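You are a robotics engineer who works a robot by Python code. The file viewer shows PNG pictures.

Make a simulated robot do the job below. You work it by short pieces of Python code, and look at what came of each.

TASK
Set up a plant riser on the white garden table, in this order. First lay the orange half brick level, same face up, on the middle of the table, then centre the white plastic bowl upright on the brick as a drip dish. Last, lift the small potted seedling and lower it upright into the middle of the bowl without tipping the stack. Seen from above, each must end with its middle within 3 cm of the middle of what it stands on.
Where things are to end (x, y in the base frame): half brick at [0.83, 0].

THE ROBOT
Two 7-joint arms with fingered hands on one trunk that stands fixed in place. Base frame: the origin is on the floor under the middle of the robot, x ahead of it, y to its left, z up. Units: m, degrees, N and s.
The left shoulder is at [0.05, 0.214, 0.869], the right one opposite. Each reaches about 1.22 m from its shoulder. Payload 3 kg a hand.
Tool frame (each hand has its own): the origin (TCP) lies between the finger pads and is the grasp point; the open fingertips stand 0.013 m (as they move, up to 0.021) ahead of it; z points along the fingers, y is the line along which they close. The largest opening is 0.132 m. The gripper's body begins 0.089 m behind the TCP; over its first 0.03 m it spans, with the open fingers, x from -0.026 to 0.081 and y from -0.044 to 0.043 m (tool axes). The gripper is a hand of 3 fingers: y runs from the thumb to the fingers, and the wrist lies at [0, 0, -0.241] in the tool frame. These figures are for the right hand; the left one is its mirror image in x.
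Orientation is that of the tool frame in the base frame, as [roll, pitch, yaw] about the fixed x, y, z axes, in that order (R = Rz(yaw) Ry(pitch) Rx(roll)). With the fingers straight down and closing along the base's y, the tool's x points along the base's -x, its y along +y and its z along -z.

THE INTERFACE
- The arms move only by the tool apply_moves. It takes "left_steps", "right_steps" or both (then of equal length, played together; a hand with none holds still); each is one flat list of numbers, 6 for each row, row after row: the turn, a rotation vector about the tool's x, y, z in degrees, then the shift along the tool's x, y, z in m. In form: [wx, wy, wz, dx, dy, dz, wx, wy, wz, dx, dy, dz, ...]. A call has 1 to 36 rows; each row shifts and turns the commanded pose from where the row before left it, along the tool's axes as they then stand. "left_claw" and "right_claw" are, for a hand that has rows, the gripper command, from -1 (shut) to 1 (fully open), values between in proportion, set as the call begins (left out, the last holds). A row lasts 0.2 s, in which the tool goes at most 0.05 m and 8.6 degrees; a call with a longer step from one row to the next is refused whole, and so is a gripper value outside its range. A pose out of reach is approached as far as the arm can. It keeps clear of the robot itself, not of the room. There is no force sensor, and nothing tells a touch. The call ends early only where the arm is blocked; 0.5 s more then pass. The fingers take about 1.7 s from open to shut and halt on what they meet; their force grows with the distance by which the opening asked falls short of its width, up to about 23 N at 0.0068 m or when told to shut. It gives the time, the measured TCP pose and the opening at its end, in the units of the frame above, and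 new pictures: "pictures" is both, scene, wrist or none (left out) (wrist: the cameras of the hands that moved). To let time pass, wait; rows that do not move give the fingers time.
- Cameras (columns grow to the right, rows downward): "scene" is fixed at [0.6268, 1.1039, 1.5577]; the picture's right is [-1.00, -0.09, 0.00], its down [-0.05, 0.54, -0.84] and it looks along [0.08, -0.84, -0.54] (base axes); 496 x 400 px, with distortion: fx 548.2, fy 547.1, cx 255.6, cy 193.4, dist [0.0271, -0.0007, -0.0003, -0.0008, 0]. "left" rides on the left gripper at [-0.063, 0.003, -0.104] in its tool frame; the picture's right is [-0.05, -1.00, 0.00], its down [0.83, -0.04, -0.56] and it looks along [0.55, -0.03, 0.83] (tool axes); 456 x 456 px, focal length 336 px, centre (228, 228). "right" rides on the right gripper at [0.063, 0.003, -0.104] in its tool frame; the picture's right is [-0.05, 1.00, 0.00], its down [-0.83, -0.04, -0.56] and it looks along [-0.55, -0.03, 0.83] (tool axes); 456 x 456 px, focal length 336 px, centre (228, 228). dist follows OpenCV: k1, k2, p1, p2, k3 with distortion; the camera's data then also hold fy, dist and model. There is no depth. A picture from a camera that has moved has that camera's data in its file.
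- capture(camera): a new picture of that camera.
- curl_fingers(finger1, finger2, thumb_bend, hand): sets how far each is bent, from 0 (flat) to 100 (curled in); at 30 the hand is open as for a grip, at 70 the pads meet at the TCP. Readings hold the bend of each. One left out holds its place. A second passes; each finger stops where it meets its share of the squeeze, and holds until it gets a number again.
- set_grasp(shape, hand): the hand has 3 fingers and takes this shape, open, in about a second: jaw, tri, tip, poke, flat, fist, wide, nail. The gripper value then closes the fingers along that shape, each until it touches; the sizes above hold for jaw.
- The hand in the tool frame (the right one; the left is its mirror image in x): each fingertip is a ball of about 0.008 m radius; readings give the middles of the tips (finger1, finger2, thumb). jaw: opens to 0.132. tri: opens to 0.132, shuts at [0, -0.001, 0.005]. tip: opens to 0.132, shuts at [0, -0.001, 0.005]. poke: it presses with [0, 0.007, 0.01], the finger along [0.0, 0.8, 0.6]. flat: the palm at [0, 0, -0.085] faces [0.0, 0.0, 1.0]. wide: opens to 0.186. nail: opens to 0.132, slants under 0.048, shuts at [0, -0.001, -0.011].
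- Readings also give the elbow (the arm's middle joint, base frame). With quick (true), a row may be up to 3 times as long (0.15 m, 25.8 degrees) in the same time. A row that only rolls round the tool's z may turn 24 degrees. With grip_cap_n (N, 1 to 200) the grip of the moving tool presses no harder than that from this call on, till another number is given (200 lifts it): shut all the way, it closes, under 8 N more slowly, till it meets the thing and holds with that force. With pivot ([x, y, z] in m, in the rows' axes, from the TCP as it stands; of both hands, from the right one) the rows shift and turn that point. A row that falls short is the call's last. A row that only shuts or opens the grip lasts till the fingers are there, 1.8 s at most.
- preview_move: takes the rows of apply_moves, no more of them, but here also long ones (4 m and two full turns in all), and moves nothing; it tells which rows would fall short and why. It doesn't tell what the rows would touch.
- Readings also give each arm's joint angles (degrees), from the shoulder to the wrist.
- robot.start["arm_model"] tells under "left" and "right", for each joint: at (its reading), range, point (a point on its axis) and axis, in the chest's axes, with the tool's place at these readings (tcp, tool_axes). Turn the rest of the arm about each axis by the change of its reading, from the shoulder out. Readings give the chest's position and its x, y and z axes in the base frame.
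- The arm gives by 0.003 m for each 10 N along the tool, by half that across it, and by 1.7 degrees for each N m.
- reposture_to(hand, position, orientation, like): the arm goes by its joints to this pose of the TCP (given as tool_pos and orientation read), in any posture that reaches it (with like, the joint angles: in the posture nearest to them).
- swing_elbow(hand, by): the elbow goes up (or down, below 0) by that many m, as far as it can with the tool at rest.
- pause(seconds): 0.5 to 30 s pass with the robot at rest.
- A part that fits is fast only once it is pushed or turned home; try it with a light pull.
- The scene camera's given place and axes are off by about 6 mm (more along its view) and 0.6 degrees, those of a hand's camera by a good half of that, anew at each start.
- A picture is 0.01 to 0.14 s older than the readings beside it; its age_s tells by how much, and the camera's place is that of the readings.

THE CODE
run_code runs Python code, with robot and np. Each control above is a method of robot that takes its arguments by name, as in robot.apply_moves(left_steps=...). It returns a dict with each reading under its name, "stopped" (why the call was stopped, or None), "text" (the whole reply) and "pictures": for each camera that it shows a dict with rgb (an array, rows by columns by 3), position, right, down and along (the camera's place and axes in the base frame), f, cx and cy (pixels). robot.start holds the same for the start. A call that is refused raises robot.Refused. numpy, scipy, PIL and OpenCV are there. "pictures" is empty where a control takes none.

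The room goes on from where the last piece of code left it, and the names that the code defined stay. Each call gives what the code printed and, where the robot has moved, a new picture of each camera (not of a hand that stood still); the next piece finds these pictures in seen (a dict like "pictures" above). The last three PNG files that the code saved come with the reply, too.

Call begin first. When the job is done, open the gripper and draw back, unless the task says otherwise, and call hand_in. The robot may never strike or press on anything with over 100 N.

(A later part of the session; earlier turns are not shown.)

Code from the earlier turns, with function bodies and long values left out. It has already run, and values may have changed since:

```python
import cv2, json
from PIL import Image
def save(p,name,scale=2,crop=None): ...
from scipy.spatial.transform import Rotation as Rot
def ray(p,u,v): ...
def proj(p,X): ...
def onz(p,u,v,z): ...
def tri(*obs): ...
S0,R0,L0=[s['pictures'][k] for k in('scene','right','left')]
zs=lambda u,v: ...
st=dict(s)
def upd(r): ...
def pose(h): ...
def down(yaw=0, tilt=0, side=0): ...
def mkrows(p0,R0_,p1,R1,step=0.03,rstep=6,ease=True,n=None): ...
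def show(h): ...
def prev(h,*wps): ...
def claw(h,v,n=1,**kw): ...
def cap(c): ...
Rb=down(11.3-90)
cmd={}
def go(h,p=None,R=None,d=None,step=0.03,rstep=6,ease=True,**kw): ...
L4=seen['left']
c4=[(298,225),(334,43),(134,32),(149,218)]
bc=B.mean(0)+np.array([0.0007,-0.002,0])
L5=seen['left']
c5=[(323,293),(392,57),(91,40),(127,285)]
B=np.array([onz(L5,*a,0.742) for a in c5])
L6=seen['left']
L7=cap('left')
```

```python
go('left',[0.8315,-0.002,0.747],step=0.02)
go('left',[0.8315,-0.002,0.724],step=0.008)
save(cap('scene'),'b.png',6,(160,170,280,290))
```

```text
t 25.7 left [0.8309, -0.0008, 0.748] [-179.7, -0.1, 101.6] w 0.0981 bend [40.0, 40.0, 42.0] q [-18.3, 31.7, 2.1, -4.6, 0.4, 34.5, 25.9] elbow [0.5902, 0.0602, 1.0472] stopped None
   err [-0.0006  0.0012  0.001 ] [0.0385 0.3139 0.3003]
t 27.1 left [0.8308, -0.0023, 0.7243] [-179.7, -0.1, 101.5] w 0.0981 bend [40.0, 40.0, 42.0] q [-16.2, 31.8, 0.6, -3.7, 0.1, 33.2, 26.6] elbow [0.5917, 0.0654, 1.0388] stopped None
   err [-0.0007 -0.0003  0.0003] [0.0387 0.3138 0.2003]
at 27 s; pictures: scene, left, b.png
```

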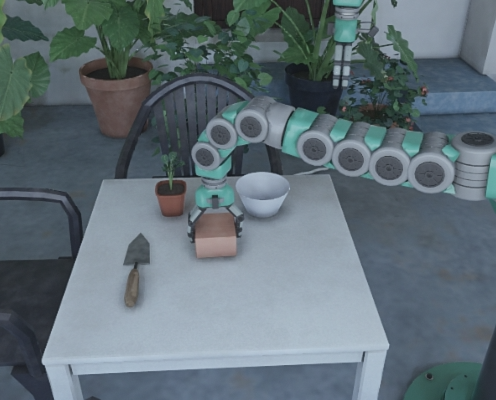

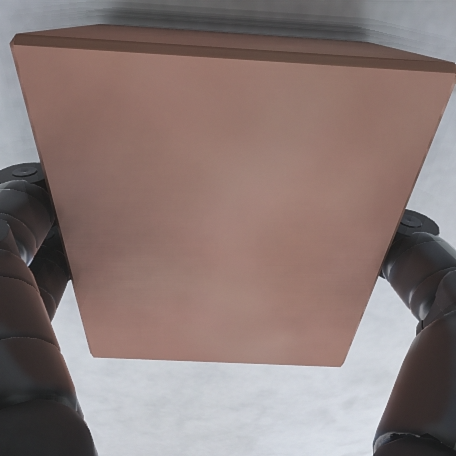

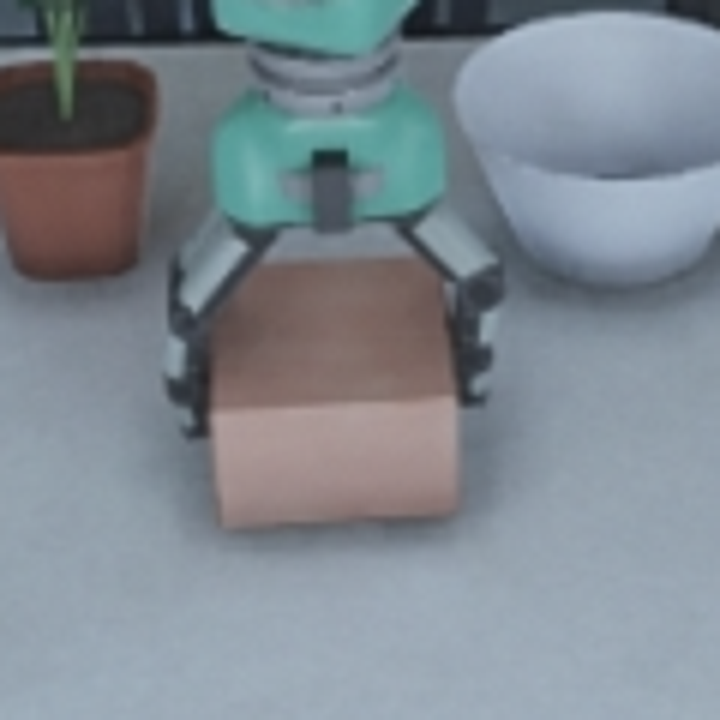

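```python
go('left',[0.8315,-0.002,0.7205],step=0.003)
save(cap('left'),'a.png',1)
claw('left',1,2)
go('left',[0.8315,-0.002,0.83],step=0.02)
```

```text
t 27.7 left [0.8307, -0.0017, 0.7236] [-179.9, 0.0, 101.6] w 0.0981 bend [40.0, 40.0, 42.0] q [-16.2, 31.7, 0.6, -3.4, 0.1, 32.8, 26.6] elbow [0.5892, 0.0643, 1.0359] stopped None
   err [-0.0008  0.0003  0.0031] [-0.0199  0.098   0.3   ]
t 29.2 left [0.8297, 0.0009, 0.7211] [-179.8, -0.1, 101.6] w 0.1319 bend [30.0, 30.0, 30.0] q [-16.2, 31.6, 0.6, -3.1, 0.1, 32.7, 26.6] elbow [0.5899, 0.0625, 1.0391] stopped None
[[-0.0122, 0.0736, 0.0062], [0.0117, 0.0734, 0.0064], [-0.0002, -0.0751, 0.0039]]
t 30.7 left [0.8288, 0.0009, 0.7756] [-179.6, -0.1, 101.5] w 0.132 bend [30.0, 30.0, 30.0] q [-13.7, 30.9, -1.1, -4.5, -0.1, 35.1, 27.5] elbow [0.593, 0.0698, 1.0688] stopped None
   err [-0.0027  0.0029 -0.0544] [0.019  0.4119 0.2003]
at 31 s; pictures: scene, left, a.png
```

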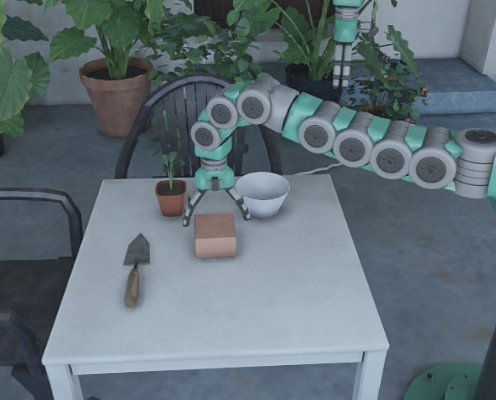

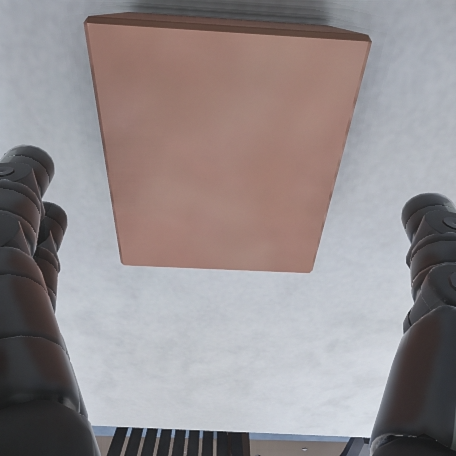

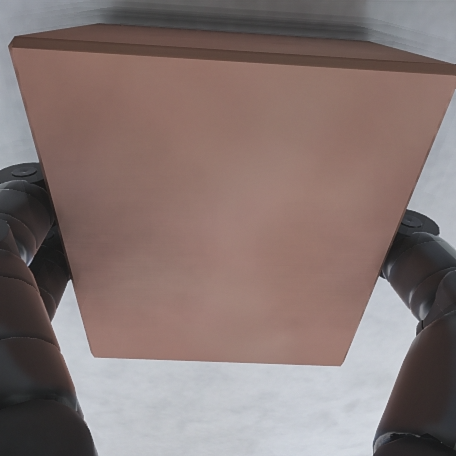

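```python
print(st['text'])
L8=seen['left']
B=np.array([onz(L8,*a,0.742) for a in [(312,273),(371,39),(84,22),(121,264)]]);print(B,B.mean(0))
cmd.pop('left',None)
prev('left',([0.83,0,0.83],Rb))
prev('left',([0.80,0.0,0.80],Rb),([0.65,0.25,0.95],Rb))
```

```text
t: 30.7
left_tool_pos: [0.8288, 0.0009, 0.7756]
left_orientation: [-179.6, -0.1, 101.5]
left_gripper_width: 0.132
left_shape: jaw
left_bend: [30.0, 30.0, 30.0]
left_fingertips: [[-0.0122, 0.0736, 0.0062], [0.0117, 0.0734, 0.0064], [-0.0002, -0.0751, 0.0039]]
left_joint angles: [-13.7, 30.9, -1.1, -4.5, -0.1, 35.1, 27.5]
left_elbow: [0.593, 0.0698, 1.0688]
left hand out of reach, approached as far as the arm can: row 5 (row 5: the arm can't take that pose from this posture; short by 0.009 m and 0.0 degrees)
right_tool_pos: [0.537, -0.3299, 1.0397]
right_orientation: [-179.9, -0.1, 176.8]
right_gripper_width: 0.132
right_shape: jaw
right_bend: [30.0, 30.0, 30.0]
right_fingertips: [[0.012, 0.0741, 0.0051], [-0.0117, 0.0738, 0.0053], [-0.0006, -0.0752, 0.0035]]
right_joint angles: [9.9, 5.4, 3.1, 21.8, -6.1, 25.5, -97.0]
right_elbow: [0.3114, -0.2876, 1.4291]
left joints allow a turn about the tool's z of: [200.0, -140.0]
chest position: [-0.0005, -0.0005, 0.9541]
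chest axes: [[1.0, 0.0, 0.0], [0.0, 1.0, 0.0], [0.0, 0.0, 1.0]]
[[ 0.7703  0.0438  0.742 ]
 [ 0.792  -0.0627  0.742 ]
 [ 0.8893 -0.0429  0.742 ]
 [ 0.8687  0.0623  0.742 ]] [0.8301 0.0001 0.742 ]
left hand would fall short: row 2 (row 2: the arm can't take that pose from this posture; short by 0.01 m and 0.0 degrees; no clear posture reaches the last pose from here; it does with the tool turned by [12.0, -8.0, 0.0] degrees about the base axes)
left fingertips at the last pose, as now bent (base frame): [[0.905, 0.002, 0.824], [0.9, 0.025, 0.824], [0.756, -0.016, 0.826]]
every row is in reach
left fingertips at the last pose, as now bent (base frame): [[0.725, 0.251, 0.944], [0.72, 0.275, 0.944], [0.576, 0.234, 0.946]]
at 31 s; pictures: scene
```

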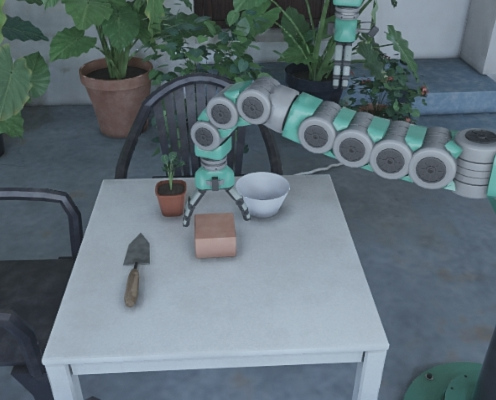

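```python
go('left',[0.80,0.0,0.80],Rb,step=0.02)
go('left',[0.60,0.32,0.97],Rb,step=0.045)
Rr=down(0,0)
prev('right',([0.64,-0.19,0.90],Rr))
go('right',[0.64,-0.19,0.90],Rr,step=0.04)
```

```text
t 31.6 left [0.8009, -0.0027, 0.7994] [179.9, 0.0, 101.5] w 0.132 bend [30.0, 30.0, 30.0] q [-9.5, 25.5, -4.4, 3.6, 2.0, 29.6, 29.6] elbow [0.5685, 0.0739, 1.1502] stopped None
   err [ 0.0009 -0.0027 -0.0006] [ 0.0198 -0.098   0.2   ]
t 34.7 left [0.5996, 0.3171, 0.9693] [180.0, 0.0, 101.5] w 0.132 bend [30.0, 30.0, 30.0] q [6.9, 9.0, 3.5, 20.7, -6.6, 23.3, 3.6] elbow [0.3822, 0.2887, 1.3797] stopped None
   err [-0.0004 -0.0029 -0.0007] [ 0.  -0.   0.2]
every row is in reach
right fingertips at the last pose, as now bent (base frame): [[0.628, -0.115, 0.894], [0.652, -0.115, 0.894], [0.641, -0.264, 0.895]]
t 36.8 right [0.641, -0.1896, 0.8999] [-179.9, -0.1, 179.8] w 0.132 bend [30.0, 30.0, 30.0] q [-1.9, 11.8, -0.5, 20.6, 0.9, 20.8, -87.7] elbow [0.439, -0.1951, 1.3363] stopped None
   err [ 0.001   0.0004 -0.0001] [-0.0998  0.1002 -0.1999]
at 37 s; pictures: scene, right, left
```

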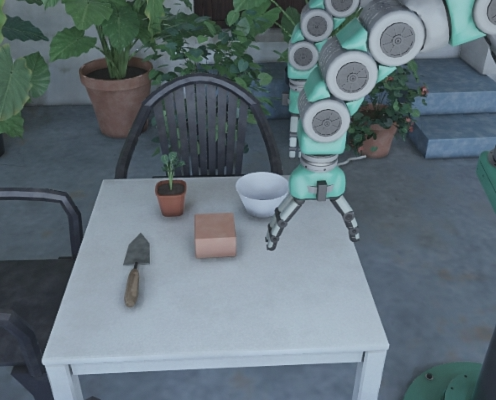

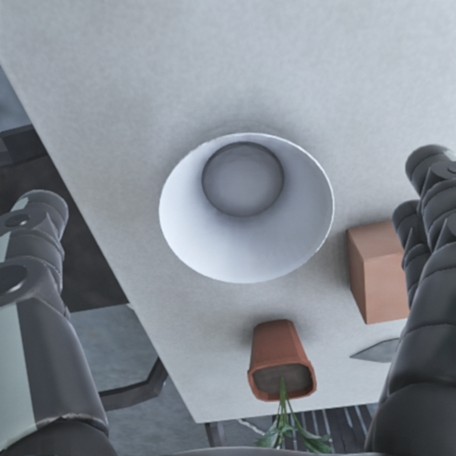

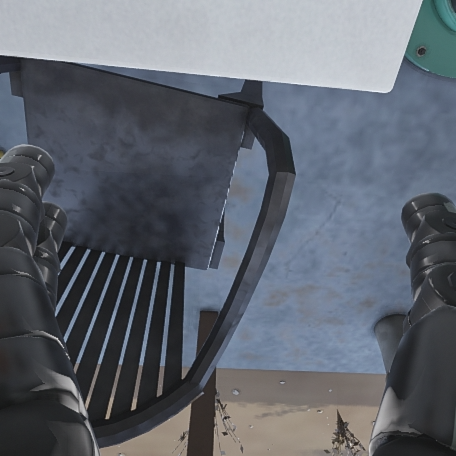

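```python
R1=seen['right'];S3=seen['scene']
save(R1,'a.png',4,(140,110,360,300))
save(R1,'b.png',5,(230,300,350,456))
```

```text
at 37 s; pictures: a.png, b.png
```

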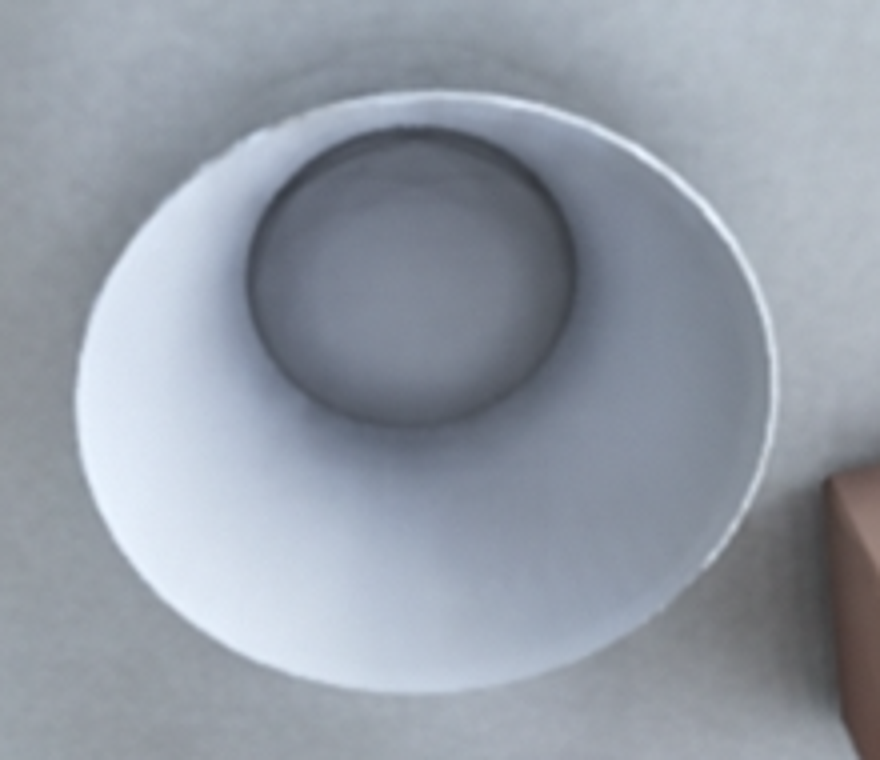

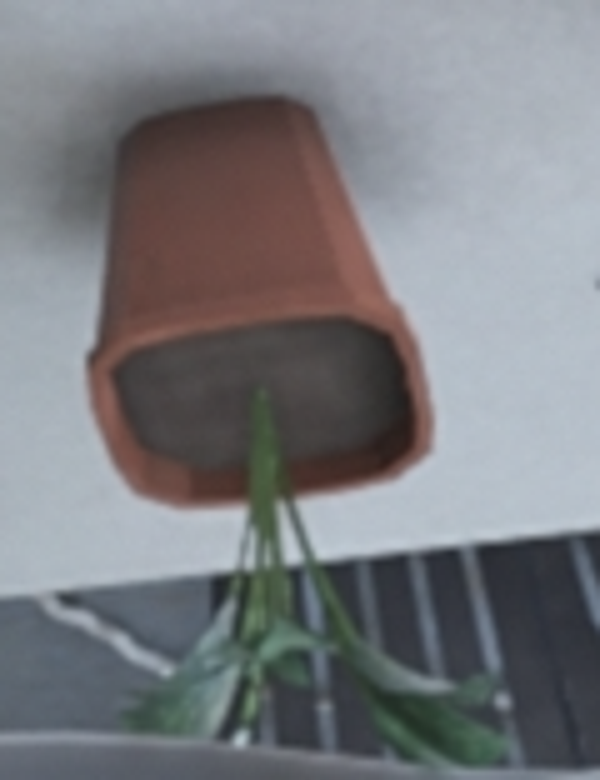

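```python
from scipy.optimize import least_squares
def zz(pts,x0,y0,k): return [(x0+(u+.5)/k-.5,y0+(v+.5)/k-.5) for u,v in pts]
rim1=zz([(76,400),(100,290),(200,170),(300,113),(430,90),(560,110),(680,178),(760,290),(779,390),(750,505),(660,612),(540,675),(420,694),(280,670),(160,598),(95,500)],140,110,4)
rim0=zz([(115,330),(160,212),(260,140),(350,110),(420,102),(500,135),(560,210),(490,412),(400,463),(300,484),(200,463),(135,400)],270,140,4)
rims=zz([(765,370),(800,305),(890,265),(980,255),(1080,268),(1170,315),(1200,375),(1160,437),(1070,475),(980,482),(880,470),(800,430)],140,140,8)
def fitc(obs,x0,fixz=None):
    def res(x):
        z=x[2] if fixz is None else fixz
        return np.concatenate([[np.linalg.norm(onz(p,u,v,z)[:2]-x[:2])-x[3] for u,v in pts] for p,pts in obs])
    r=least_squares(res,x0);return r.x,np.abs(r.fun).max()
print(fitc([(R1,rim1),(S0,rims)],[.726,-.18,.757,.075]))
print(fitc([(R1,rim1),(R0,rim0)],[.726,-.18,.757,.075]))
print(fitc([(R1,rim1),(R0,rim0),(S0,rims)],[.726,-.18,.757,.075]))
fl1=zz([(248,280),(290,180),(410,127),(530,170),(577,270),(530,378),(410,427),(295,385)],140,110,4)
fl0=zz([(168,235),(200,288),(265,308),(340,280),(388,215),(385,155),(355,120)],270,140,4)
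print(fitc([(R1,fl1),(R0,fl0)],[.726,-.18,.68,.04]))
for z in (.68,.685): print(fitc([(R1,fl1)],[.726,-.18,z,.04],z))
print('soil',tri((R1,*zz([(262,388)],230,300,5)[0]),(S0,*zz([(248,400)],140,140,8)[0]),(R0,*zz([(371,770)],270,140,4)[0])))
print('brick corner',tri((R1,363.5,259),(S3,*proj(S3,[0.792,-0.0627,0.742])[0])))
```

```text
(array([ 0.7259, -0.178 ,  0.7626,  0.074 ]), np.float64(0.002490246382766459))
(array([ 0.731 , -0.1782,  0.7576,  0.0749]), np.float64(0.0022959217252814523))
(array([ 0.7271, -0.1788,  0.7622,  0.074 ]), np.float64(0.0036824298858961213))
(array([ 0.7318, -0.1784,  0.6831,  0.0431]), np.float64(0.0021564250037232127))
(array([ 0.7322, -0.1781,  0.68  ,  0.0433]), np.float64(0.0001784896800855057))
(array([ 0.7298, -0.1782,  0.6849,  0.0427]), np.float64(0.00017572373845861633))
soil (array([ 0.9727, -0.1398,  0.7561]), [0.0028, 0.0016, 0.0012])
brick corner (array([ 0.7923, -0.0624,  0.7428]), [0.0006, 0.0006])
at 37 s; pictures: none, as the robot has not moved
```

```python
def zline(p,u,v,xy):
    o,d=ray(p,u,v);t=((np.array(xy)-o[:2])@d[:2])/(d[:2]@d[:2]);return o+t*d
top=onz(R1,363.5,259,0.742);print(top,zline(R1,346.5,229,top[:2]))
t2=onz(S0,*zs(816,437),0.742);print(t2,zline(S0,*zs(814,497),t2[:2]))
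Rw=Rot.from_euler('y',-21,degrees=True)*down(-90)
print(Rw.as_matrix())
zw=Rw.apply([0,0,1])
gw=np.array([0.729-0.066,-0.178,0.739])
prev('right',(gw-0.09*zw,Rw),(gw,Rw),(gw+[0,0,0.09],Rw),(gw+[0.101,0.178,0.09],Rw),(gw+[0.101,0.178,0.06],Rw),(gw+[0.101,0.178,0.06]-0.08*zw,Rw))
go('right',gw-0.08*zw,Rw,rstep=8,right_claw=-0.3)
print(st['right_fingertips'])
```

```text
[ 0.7938 -0.062   0.742 ] [ 0.7942 -0.0628  0.6877]
[0.6078 0.165  0.742 ] [0.6066 0.1651 0.6818]
[[-0.      0.9336  0.3584]
 [ 1.      0.      0.    ]
 [-0.      0.3584 -0.9336]]
every row is in reach
right fingertips at the last pose, as now bent (base frame): [[0.805, 0.013, 0.896], [0.805, -0.011, 0.896], [0.665, 0.0, 0.843]]
t 40.9 right [0.6343, -0.1775, 0.8124] [159.0, 0.0, 90.0] w 0.046 bend [56.0, 56.0, 56.0] q [-1.8, 10.1, -5.5, 29.7, 33.4, 3.8, -22.4] elbow [0.4125, -0.1558, 1.2941] stopped None
   err [-0.      0.0005 -0.0013] [ 0.  0. -0.]
[[0.0122, 0.0315, 0.0045], [-0.0115, 0.0307, 0.0048], [-0.0005, -0.0316, 0.0041]]
at 41 s; pictures: scene, right
```

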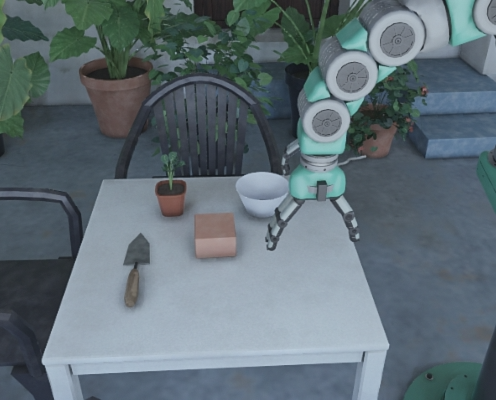

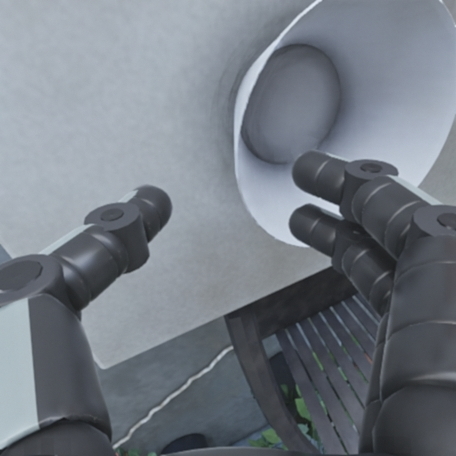

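```python
R2=seen['right']
def overlay(p,curves,name,scale=2,crop=None):
    im=p['rgb'].copy();x0,y0=(crop[:2] if crop else (0,0))
    if crop: im=im[crop[1]:crop[3],crop[0]:crop[2]]
    im=cv2.resize(im,None,fx=scale,fy=scale,interpolation=cv2.INTER_CUBIC)
    for C in curves:
        for u,v in proj(p,C): cv2.circle(im,(int((u-x0+.5)*scale),int((v-y0+.5)*scale)),1,(255,0,0),-1)
    Image.fromarray(im).save(name)
def circ(x,y,z,r,n=60):
    a=np.linspace(0,2*np.pi,n,endpoint=False);return np.stack([x+r*np.cos(a),y+r*np.sin(a),z+0*a],1)
overlay(R2,[circ(.729,-.178,.759,.075),circ(.730,-.178,.684,.043)],'a.png',2)
print('table corner',tri((R2,103,370),(R0,177,73.5)),tri((L0,147.5,197),(seen['left'],390,93)) if 'left' in seen else None)
prev('left',([0.40,0.38,0.97],Rb))
go('left',[0.40,0.38,0.97],Rb,step=0.045)
```

```text
table corner (array([ 0.5423, -0.3945,  0.6859]), [0.0019, 0.0019]) (array([0.4035, 0.2947, 0.6448]), [0.0012, 0.0012])
every row is in reach
left fingertips at the last pose, as now bent (base frame): [[0.475, 0.384, 0.965], [0.471, 0.408, 0.965], [0.327, 0.367, 0.966]]
t 42.6 left [0.3995, 0.3791, 0.969] [179.7, 0.0, 101.6] w 0.132 bend [30.0, 30.0, 30.0] q [22.3, 0.8, 6.1, 30.5, -14.7, 18.7, -3.1] elbow [0.2165, 0.3322, 1.4193] stopped None
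   err [-0.0005 -0.0009 -0.001 ] [ 0.0596 -0.294   0.3   ]
at 43 s; pictures: scene, left, a.png
```

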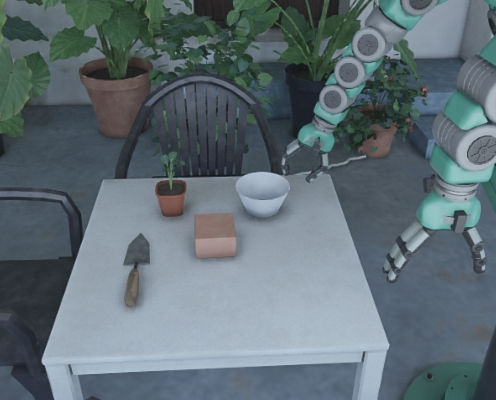

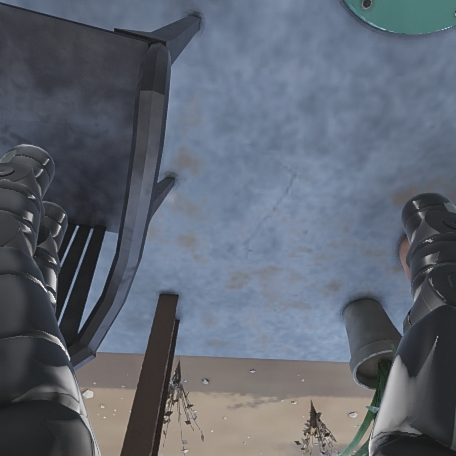

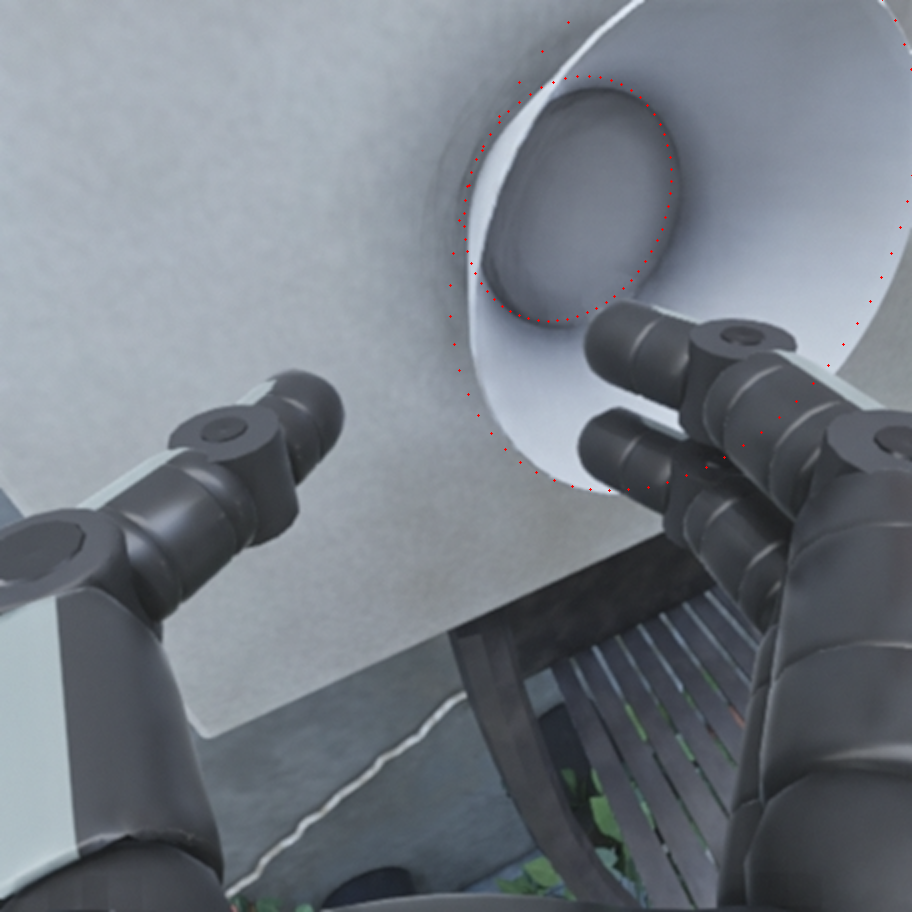

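```python
rim2=zz([(630,0),(553,82),(503,175),(477,260),(470,320),(479,380),(510,443),(560,480),(610,493),(840,368),(880,310),(908,240),(886,5)],0,0,2)
fl2=zz([(485,275),(505,307),(555,327),(640,290),(672,235),(680,180),(665,120),(610,87),(560,97)],0,0,2)
print(fitc([(R1,rim1),(R2,rim2)],[.726,-.18,.757,.075]))
print(fitc([(R1,rim1),(R2,rim2),(R0,rim0),(S0,rims)],[.726,-.18,.757,.075]))
print(fitc([(R1,fl1),(R2,fl2)],[.726,-.18,.68,.04]))
p,R=pose('right');print(proj(R2,p+R.apply(st['right_fingertips']))*2)
```

```text
(array([ 0.7249, -0.178 ,  0.7683,  0.071 ]), np.float64(0.0027662309285876457))
(array([ 0.7283, -0.1789,  0.7626,  0.0736]), np.float64(0.005343218031421584))
(array([ 0.7255, -0.1779,  0.6975,  0.041 ]), np.float64(0.0019753937906922675))
[[626.2065 352.3427]
 [611.4203 462.8411]
 [283.741  431.6431]]
at 43 s; pictures: none, as the robot has not moved
```

```python
gw=np.array([0.665,-0.178,0.740])
go('right',gw,Rw,step=0.015)
save(cap('scene'),'a.png',8,(220,130,340,230))
save(cap('right'),'b.png',2)
```

```text
t 44.6 right [0.6661, -0.1785, 0.7389] [159.1, 0.1, 89.9] w 0.046 bend [56.0, 56.0, 56.0] q [-2.1, 13.9, -3.6, 28.3, 31.8, 1.6, -23.3] elbow [0.4572, -0.1696, 1.2331] stopped None
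   err [ 0.0011 -0.0005 -0.0011] [-0.0999  0.1001 -0.1001]
at 45 s; pictures: scene, right, a.png, b.png
```

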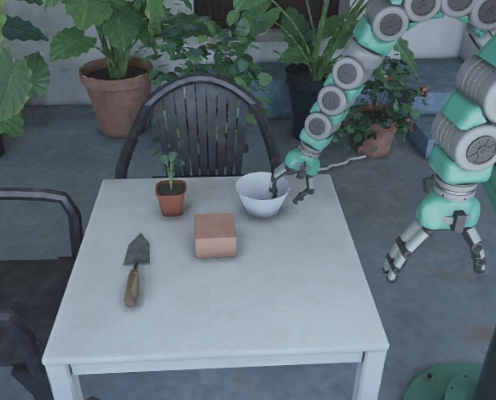

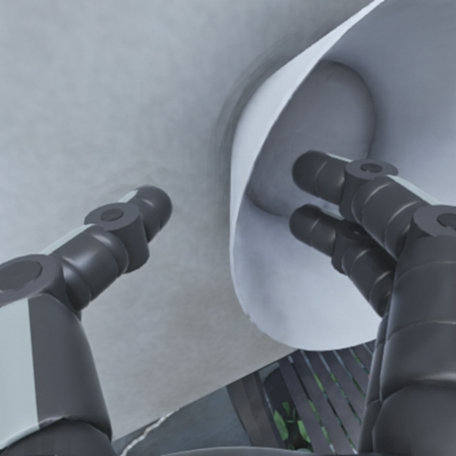

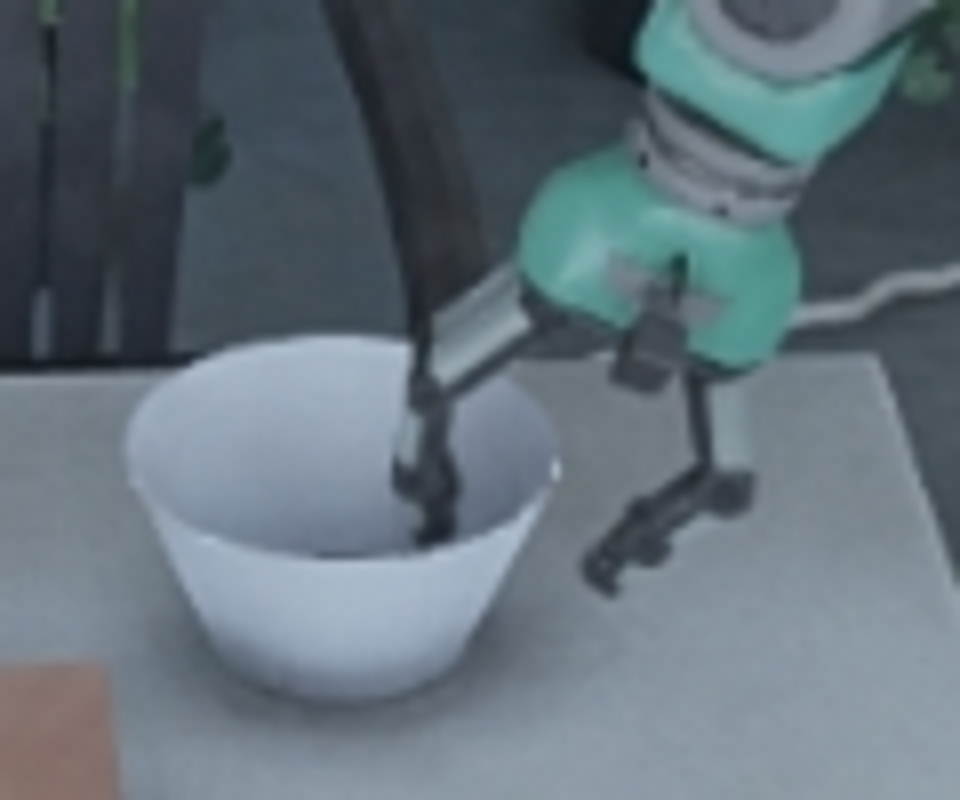

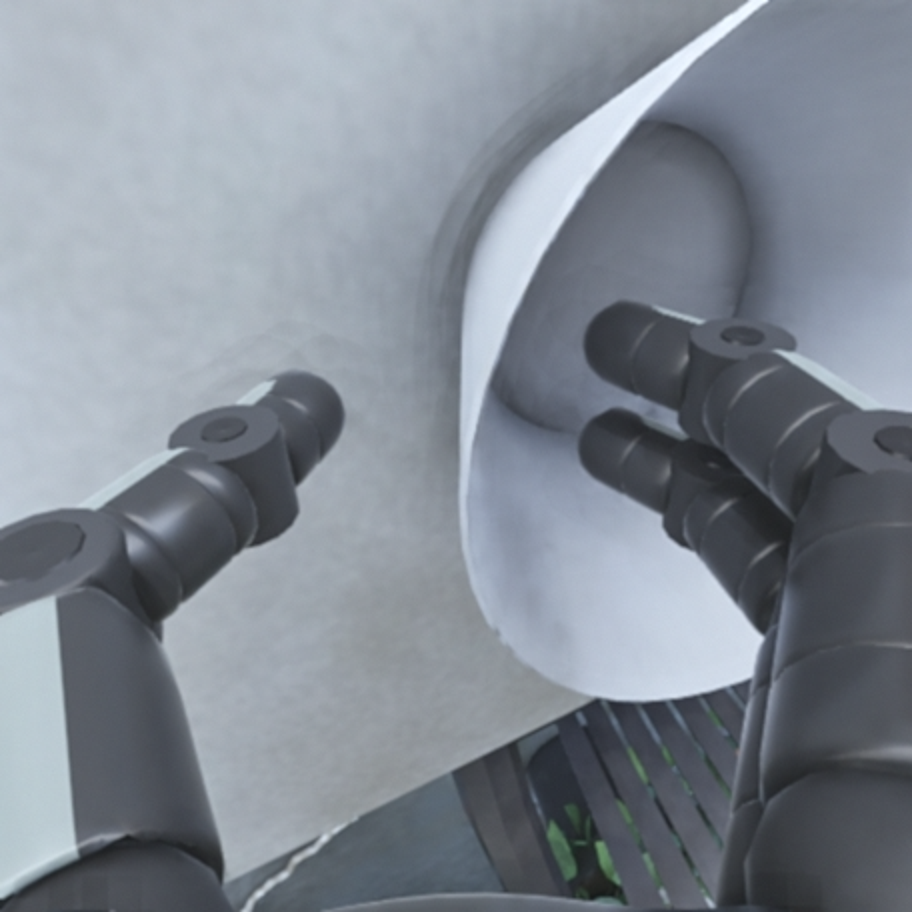

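```python
R3=cap('right')
claw('right',-0.8,2)
claw('right',-1,3,grip_cap_n=18)
R4=cap('right');save(R4,'a.png',1)
go('right',d=[0,0,0.025],step=0.008)
save(cap('scene'),'b.png',8,(220,130,340,230))
print(st['right_fingertips'])
```

```text
t 46.5 right [0.6662, -0.1784, 0.7392] [158.9, 0.0, 89.9] w 0.0138 bend [66.0, 65.0, 66.0] q [-2.2, 13.9, -3.6, 28.3, 31.8, 1.5, -23.3] elbow [0.4591, -0.1722, 1.2336] stopped None
[[0.0117, 0.016, 0.0049], [-0.0117, 0.0156, 0.0059], [0.0001, -0.0165, 0.0045]]
t 47.8 right [0.6662, -0.1784, 0.7392] [158.9, 0.1, 90.0] w 0.0031 bend [70.0, 70.0, 69.0] q [-2.2, 13.9, -3.6, 28.3, 31.8, 1.5, -23.3] elbow [0.4591, -0.1722, 1.2336] stopped None
[[0.0113, 0.009, 0.0041], [-0.0113, 0.0082, 0.0049], [0.0006, -0.008, 0.0033]]
t 49.2 right [0.6653, -0.1766, 0.764] [159.1, 0.1, 89.9] w 0.002 bend [70.0, 70.0, 70.0] q [-1.4, 13.0, -5.0, 28.2, 32.2, 2.8, -22.1] elbow [0.4465, -0.1639, 1.2483] stopped None
   err [ 0.0003  0.0014 -0.001 ] [-0.0999  0.1001 -0.1001]
[[0.012, 0.0088, 0.0047], [-0.0113, 0.0082, 0.0049], [0.0006, -0.008, 0.0033]]
at 49 s; pictures: scene, right, a.png, b.png
```

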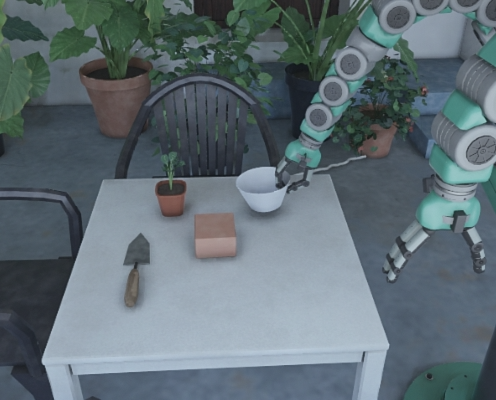

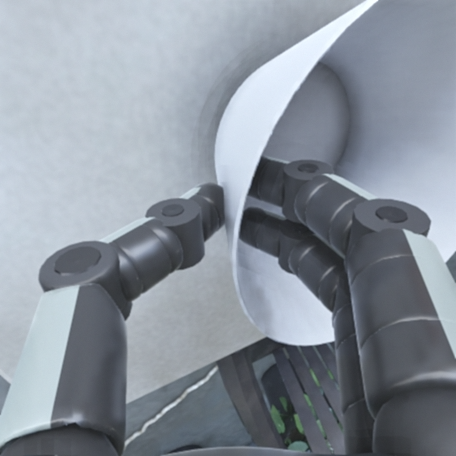

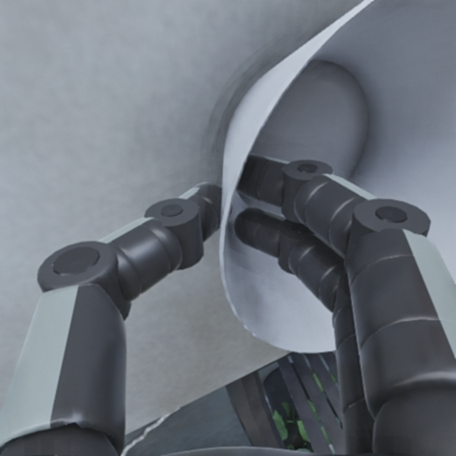

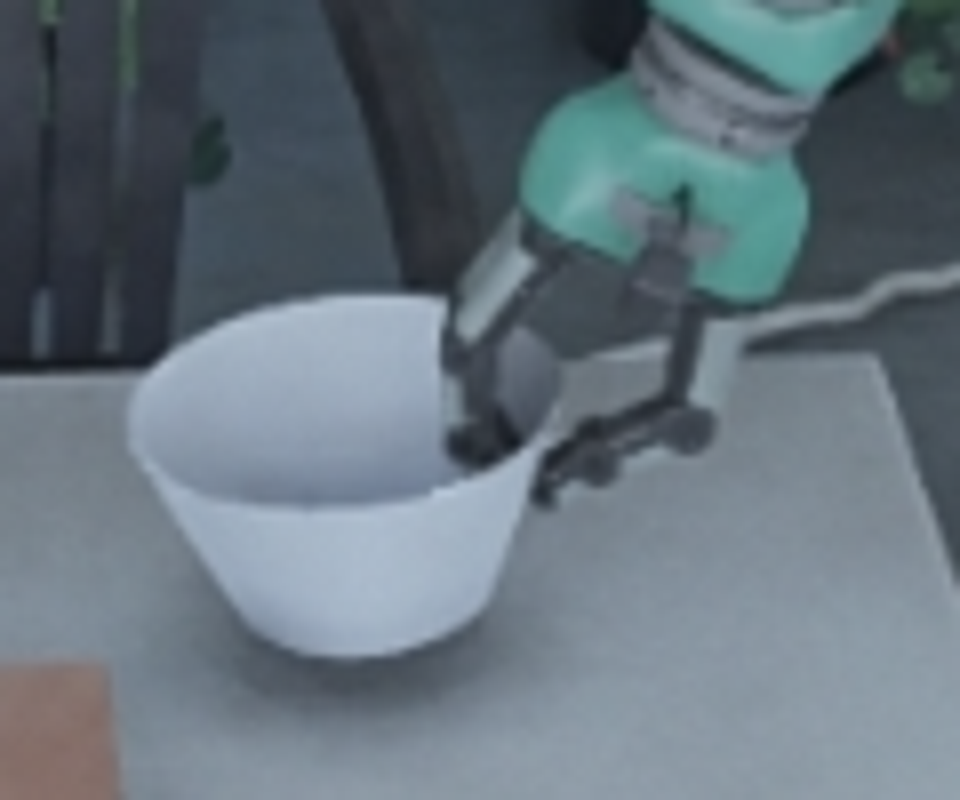

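```python
R5=seen['right'];S5=seen['scene']
upd(robot.pause(seconds=1.0))
R6=cap('right');S6=cap('scene')
im=np.hstack([R5['rgb'][:380,190:400],R6['rgb'][:380,190:400]]);save(im,'a.png',2.5)
save(S6,'b.png',8,(220,130,340,230))
rimh=zz([(130,415),(150,370),(220,322),(300,299),(380,293),(440,297),(562,385),(530,448),(440,492),(330,508),(240,500),(160,465)],220,130,8)
def fit3(obs,x0,r=0.074):
    def res(x):
        n=Rot.from_rotvec([x[3],x[4],0]).apply([0,0,1]);out=[]
        for p,pts in obs:
            for u,v in pts:
                o,d=ray(p,u,v);X=o+d*((x[:3]-o)@n)/(d@n);out.append(np.linalg.norm(X-x[:3])-r)
        return out
    q=least_squares(res,x0);return q.x[:3],np.degrees(q.x[3:]),np.abs(q.fun).max()
print(fit3([(S0,rims)],[.727,-.178,.76,0,0]),fit3([(S5,rimh)],[.727,-.178,.78,0,0]))
```

```text
(array([ 0.7233, -0.1629,  0.7719]), array([ 0.0746, -0.3103]), np.float64(0.0008111605742639888)) (array([ 0.7228, -0.1766,  0.783 ]), array([1.0821, 4.5648]), np.float64(0.0006261667010294125))
at 50 s; pictures: scene, a.png, b.png
```

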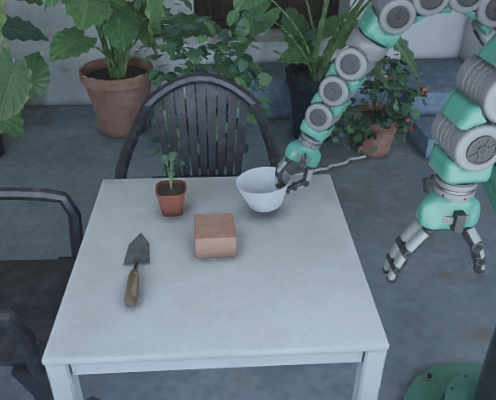

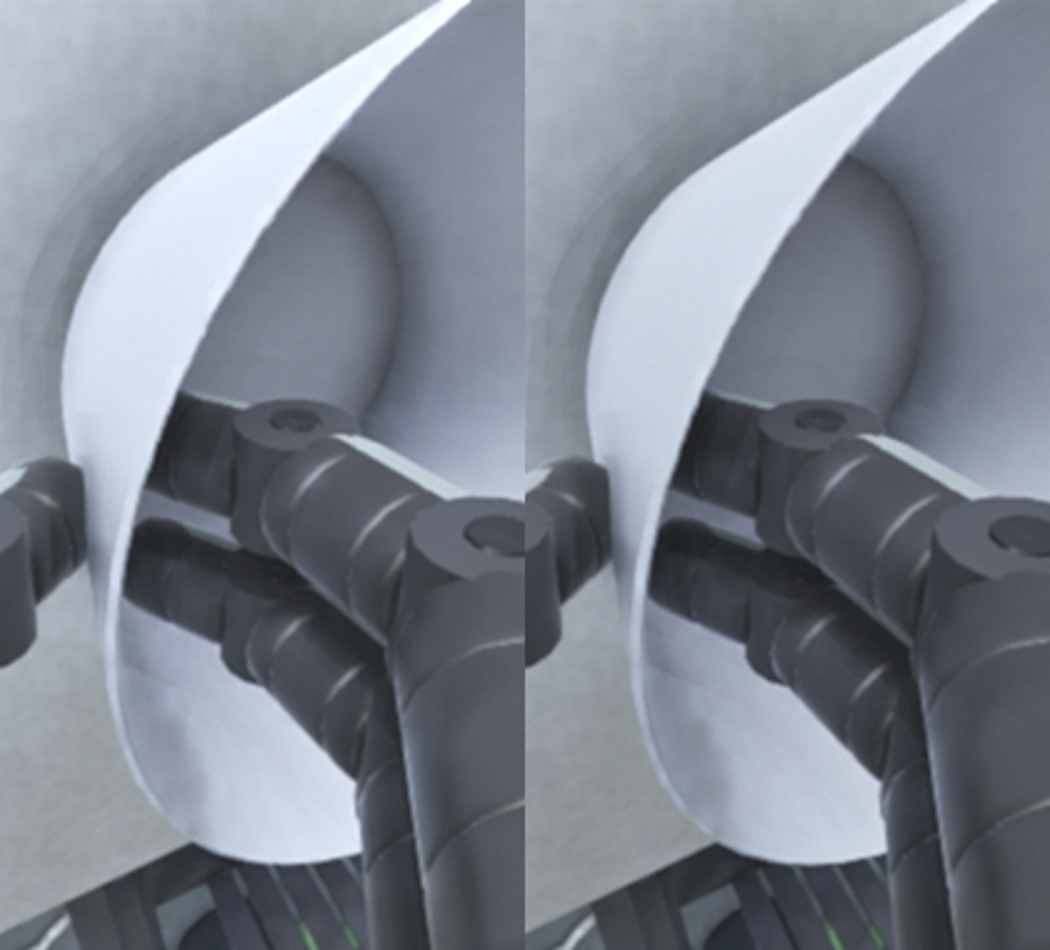

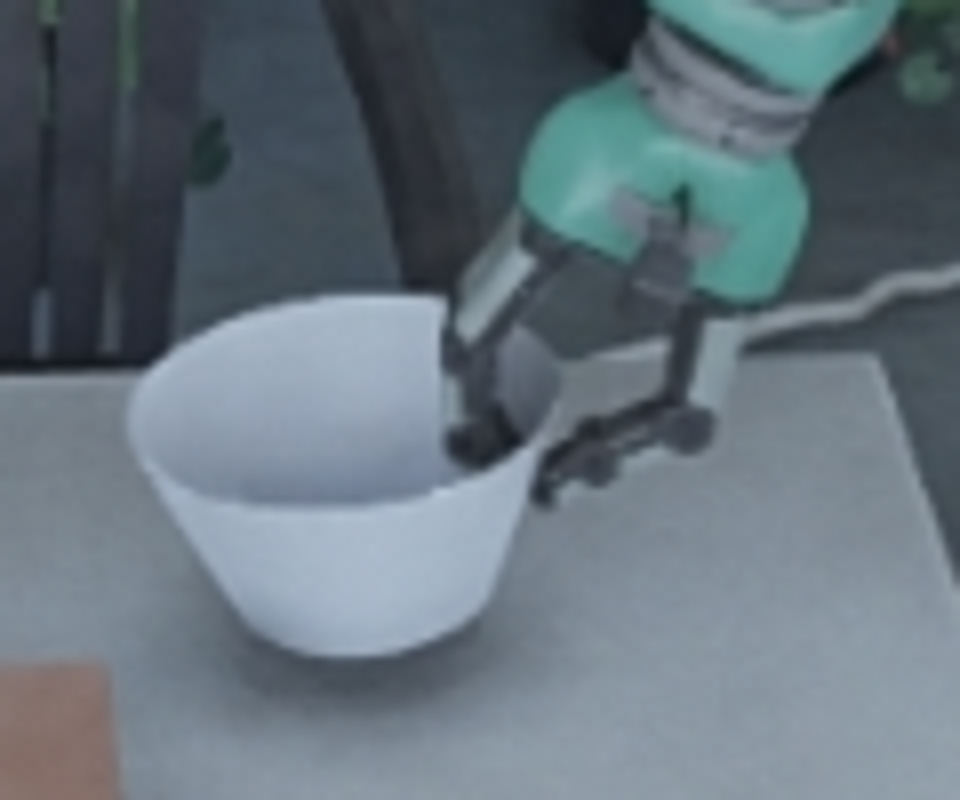

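```python
Rw2=Rot.from_euler('y',-26,degrees=True)*down(-90)
prev('right',([0.665,-0.178,0.83],Rw2),([0.769,0,0.83],Rw2),([0.769,0,0.795],Rw2))
go('right',[0.665,-0.178,0.83],Rw2,step=0.015)
go('right',[0.768,0,0.83],Rw2,step=0.02)
save(cap('scene'),'b.png',8,(160,160,290,270))
```

```text
every row is in reach
right fingertips at the last pose, as now bent (base frame): [[0.779, 0.011, 0.795], [0.778, -0.013, 0.795], [0.763, -0.001, 0.789]]
t 52.2 right [0.6663, -0.1768, 0.8299] [154.0, -0.2, 90.0] w 0.0023 bend [70.0, 70.0, 70.0] q [-2.2, 10.1, -4.1, 29.3, 31.4, 2.4, -22.2] elbow [0.4084, -0.1679, 1.2951] stopped None
   err [ 0.0013  0.0012 -0.0001] [ 0.2  0.  -0. ]
t 55.7 right [0.768, 0.0017, 0.8293] [154.0, -0.1, 90.0] w 0.0023 bend [70.0, 70.0, 70.0] q [11.3, 14.6, -27.8, 16.5, 34.6, 12.3, 16.0] elbow [0.4364, -0.0318, 1.2186] stopped None
   err [ 0.      0.0017 -0.0007] [ 0.1  0.  -0. ]
at 56 s; pictures: scene, right, b.png
```

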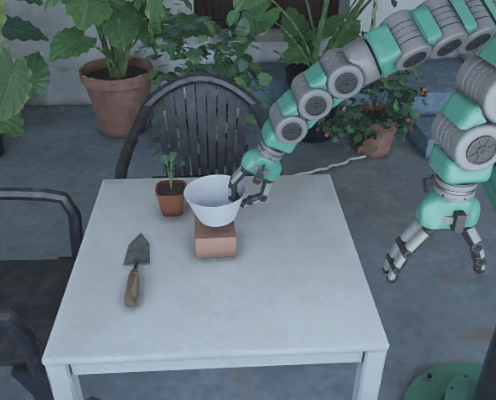

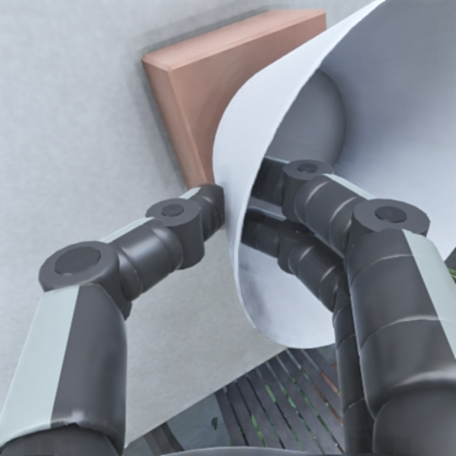

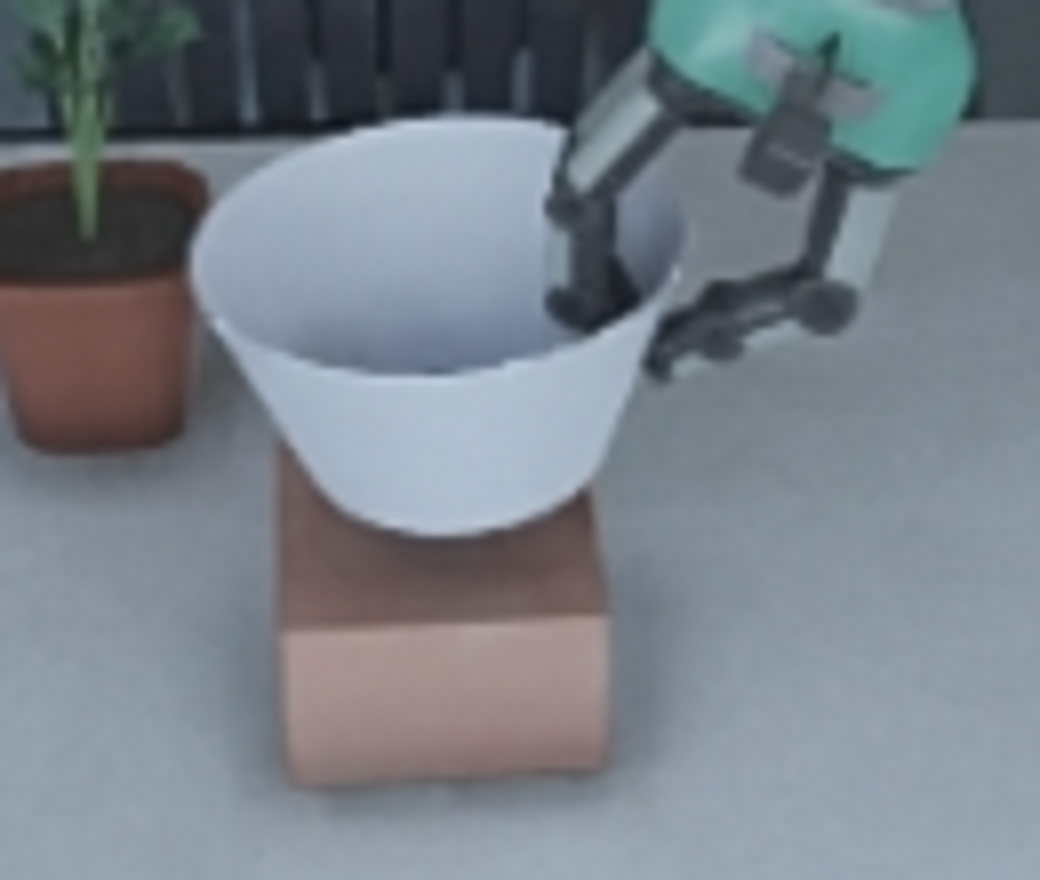

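```python
ims=[];ims2=[]
go('right',[0.769,-0.001,0.808],Rw2,step=0.008)
for z in (0.808,0.803,0.800):
    go('right',[0.769,-0.001,z],Rw2,step=0.003)
    ims.append(cap('right')['rgb'][:380,130:400]);ims2.append(cap('scene')['rgb'][170:265,175:260])
save(np.hstack(ims),'a.png',1.6);save(np.hstack(ims2),'b.png',5)
```

```text
t 57.0 right [0.7673, 0.0001, 0.8075] [154.0, -0.1, 90.0] w 0.0023 bend [70.0, 70.0, 70.0] q [11.3, 15.2, -28.0, 16.7, 34.1, 11.5, 16.5] elbow [0.4409, -0.0379, 1.2063] stopped None
   err [-0.0017  0.0011 -0.0005] [ 0.1  0.  -0. ]
t 57.3 right [0.7673, 0.0003, 0.8076] [154.0, -0.2, 90.0] w 0.0023 bend [70.0, 70.0, 70.0] q [11.3, 15.2, -28.0, 16.7, 34.1, 11.5, 16.5] elbow [0.4409, -0.0379, 1.2063] stopped None
   err [-0.0017  0.0013 -0.0004] [ 0.2  0.  -0. ]
t 58.1 right [0.769, 0.0005, 0.8029] [154.0, -0.2, 90.0] w 0.0025 bend [70.0, 70.0, 70.0] q [11.4, 15.4, -28.1, 16.7, 33.7, 11.3, 16.9] elbow [0.4462, -0.0362, 1.2019] stopped None
   err [ 0.      0.0015 -0.0001] [ 0.2  0.  -0. ]
t 58.7 right [0.7691, 0.0012, 0.7992] [154.0, -0.2, 90.0] w 0.0027 bend [70.0, 70.0, 70.0] q [11.4, 15.5, -28.2, 16.7, 33.6, 11.2, 17.1] elbow [0.4433, -0.0371, 1.2027] stopped None
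   err [ 0.0001  0.0022 -0.0008] [ 0.2  0.  -0. ]
at 59 s; pictures: scene, right, a.png, b.png
```

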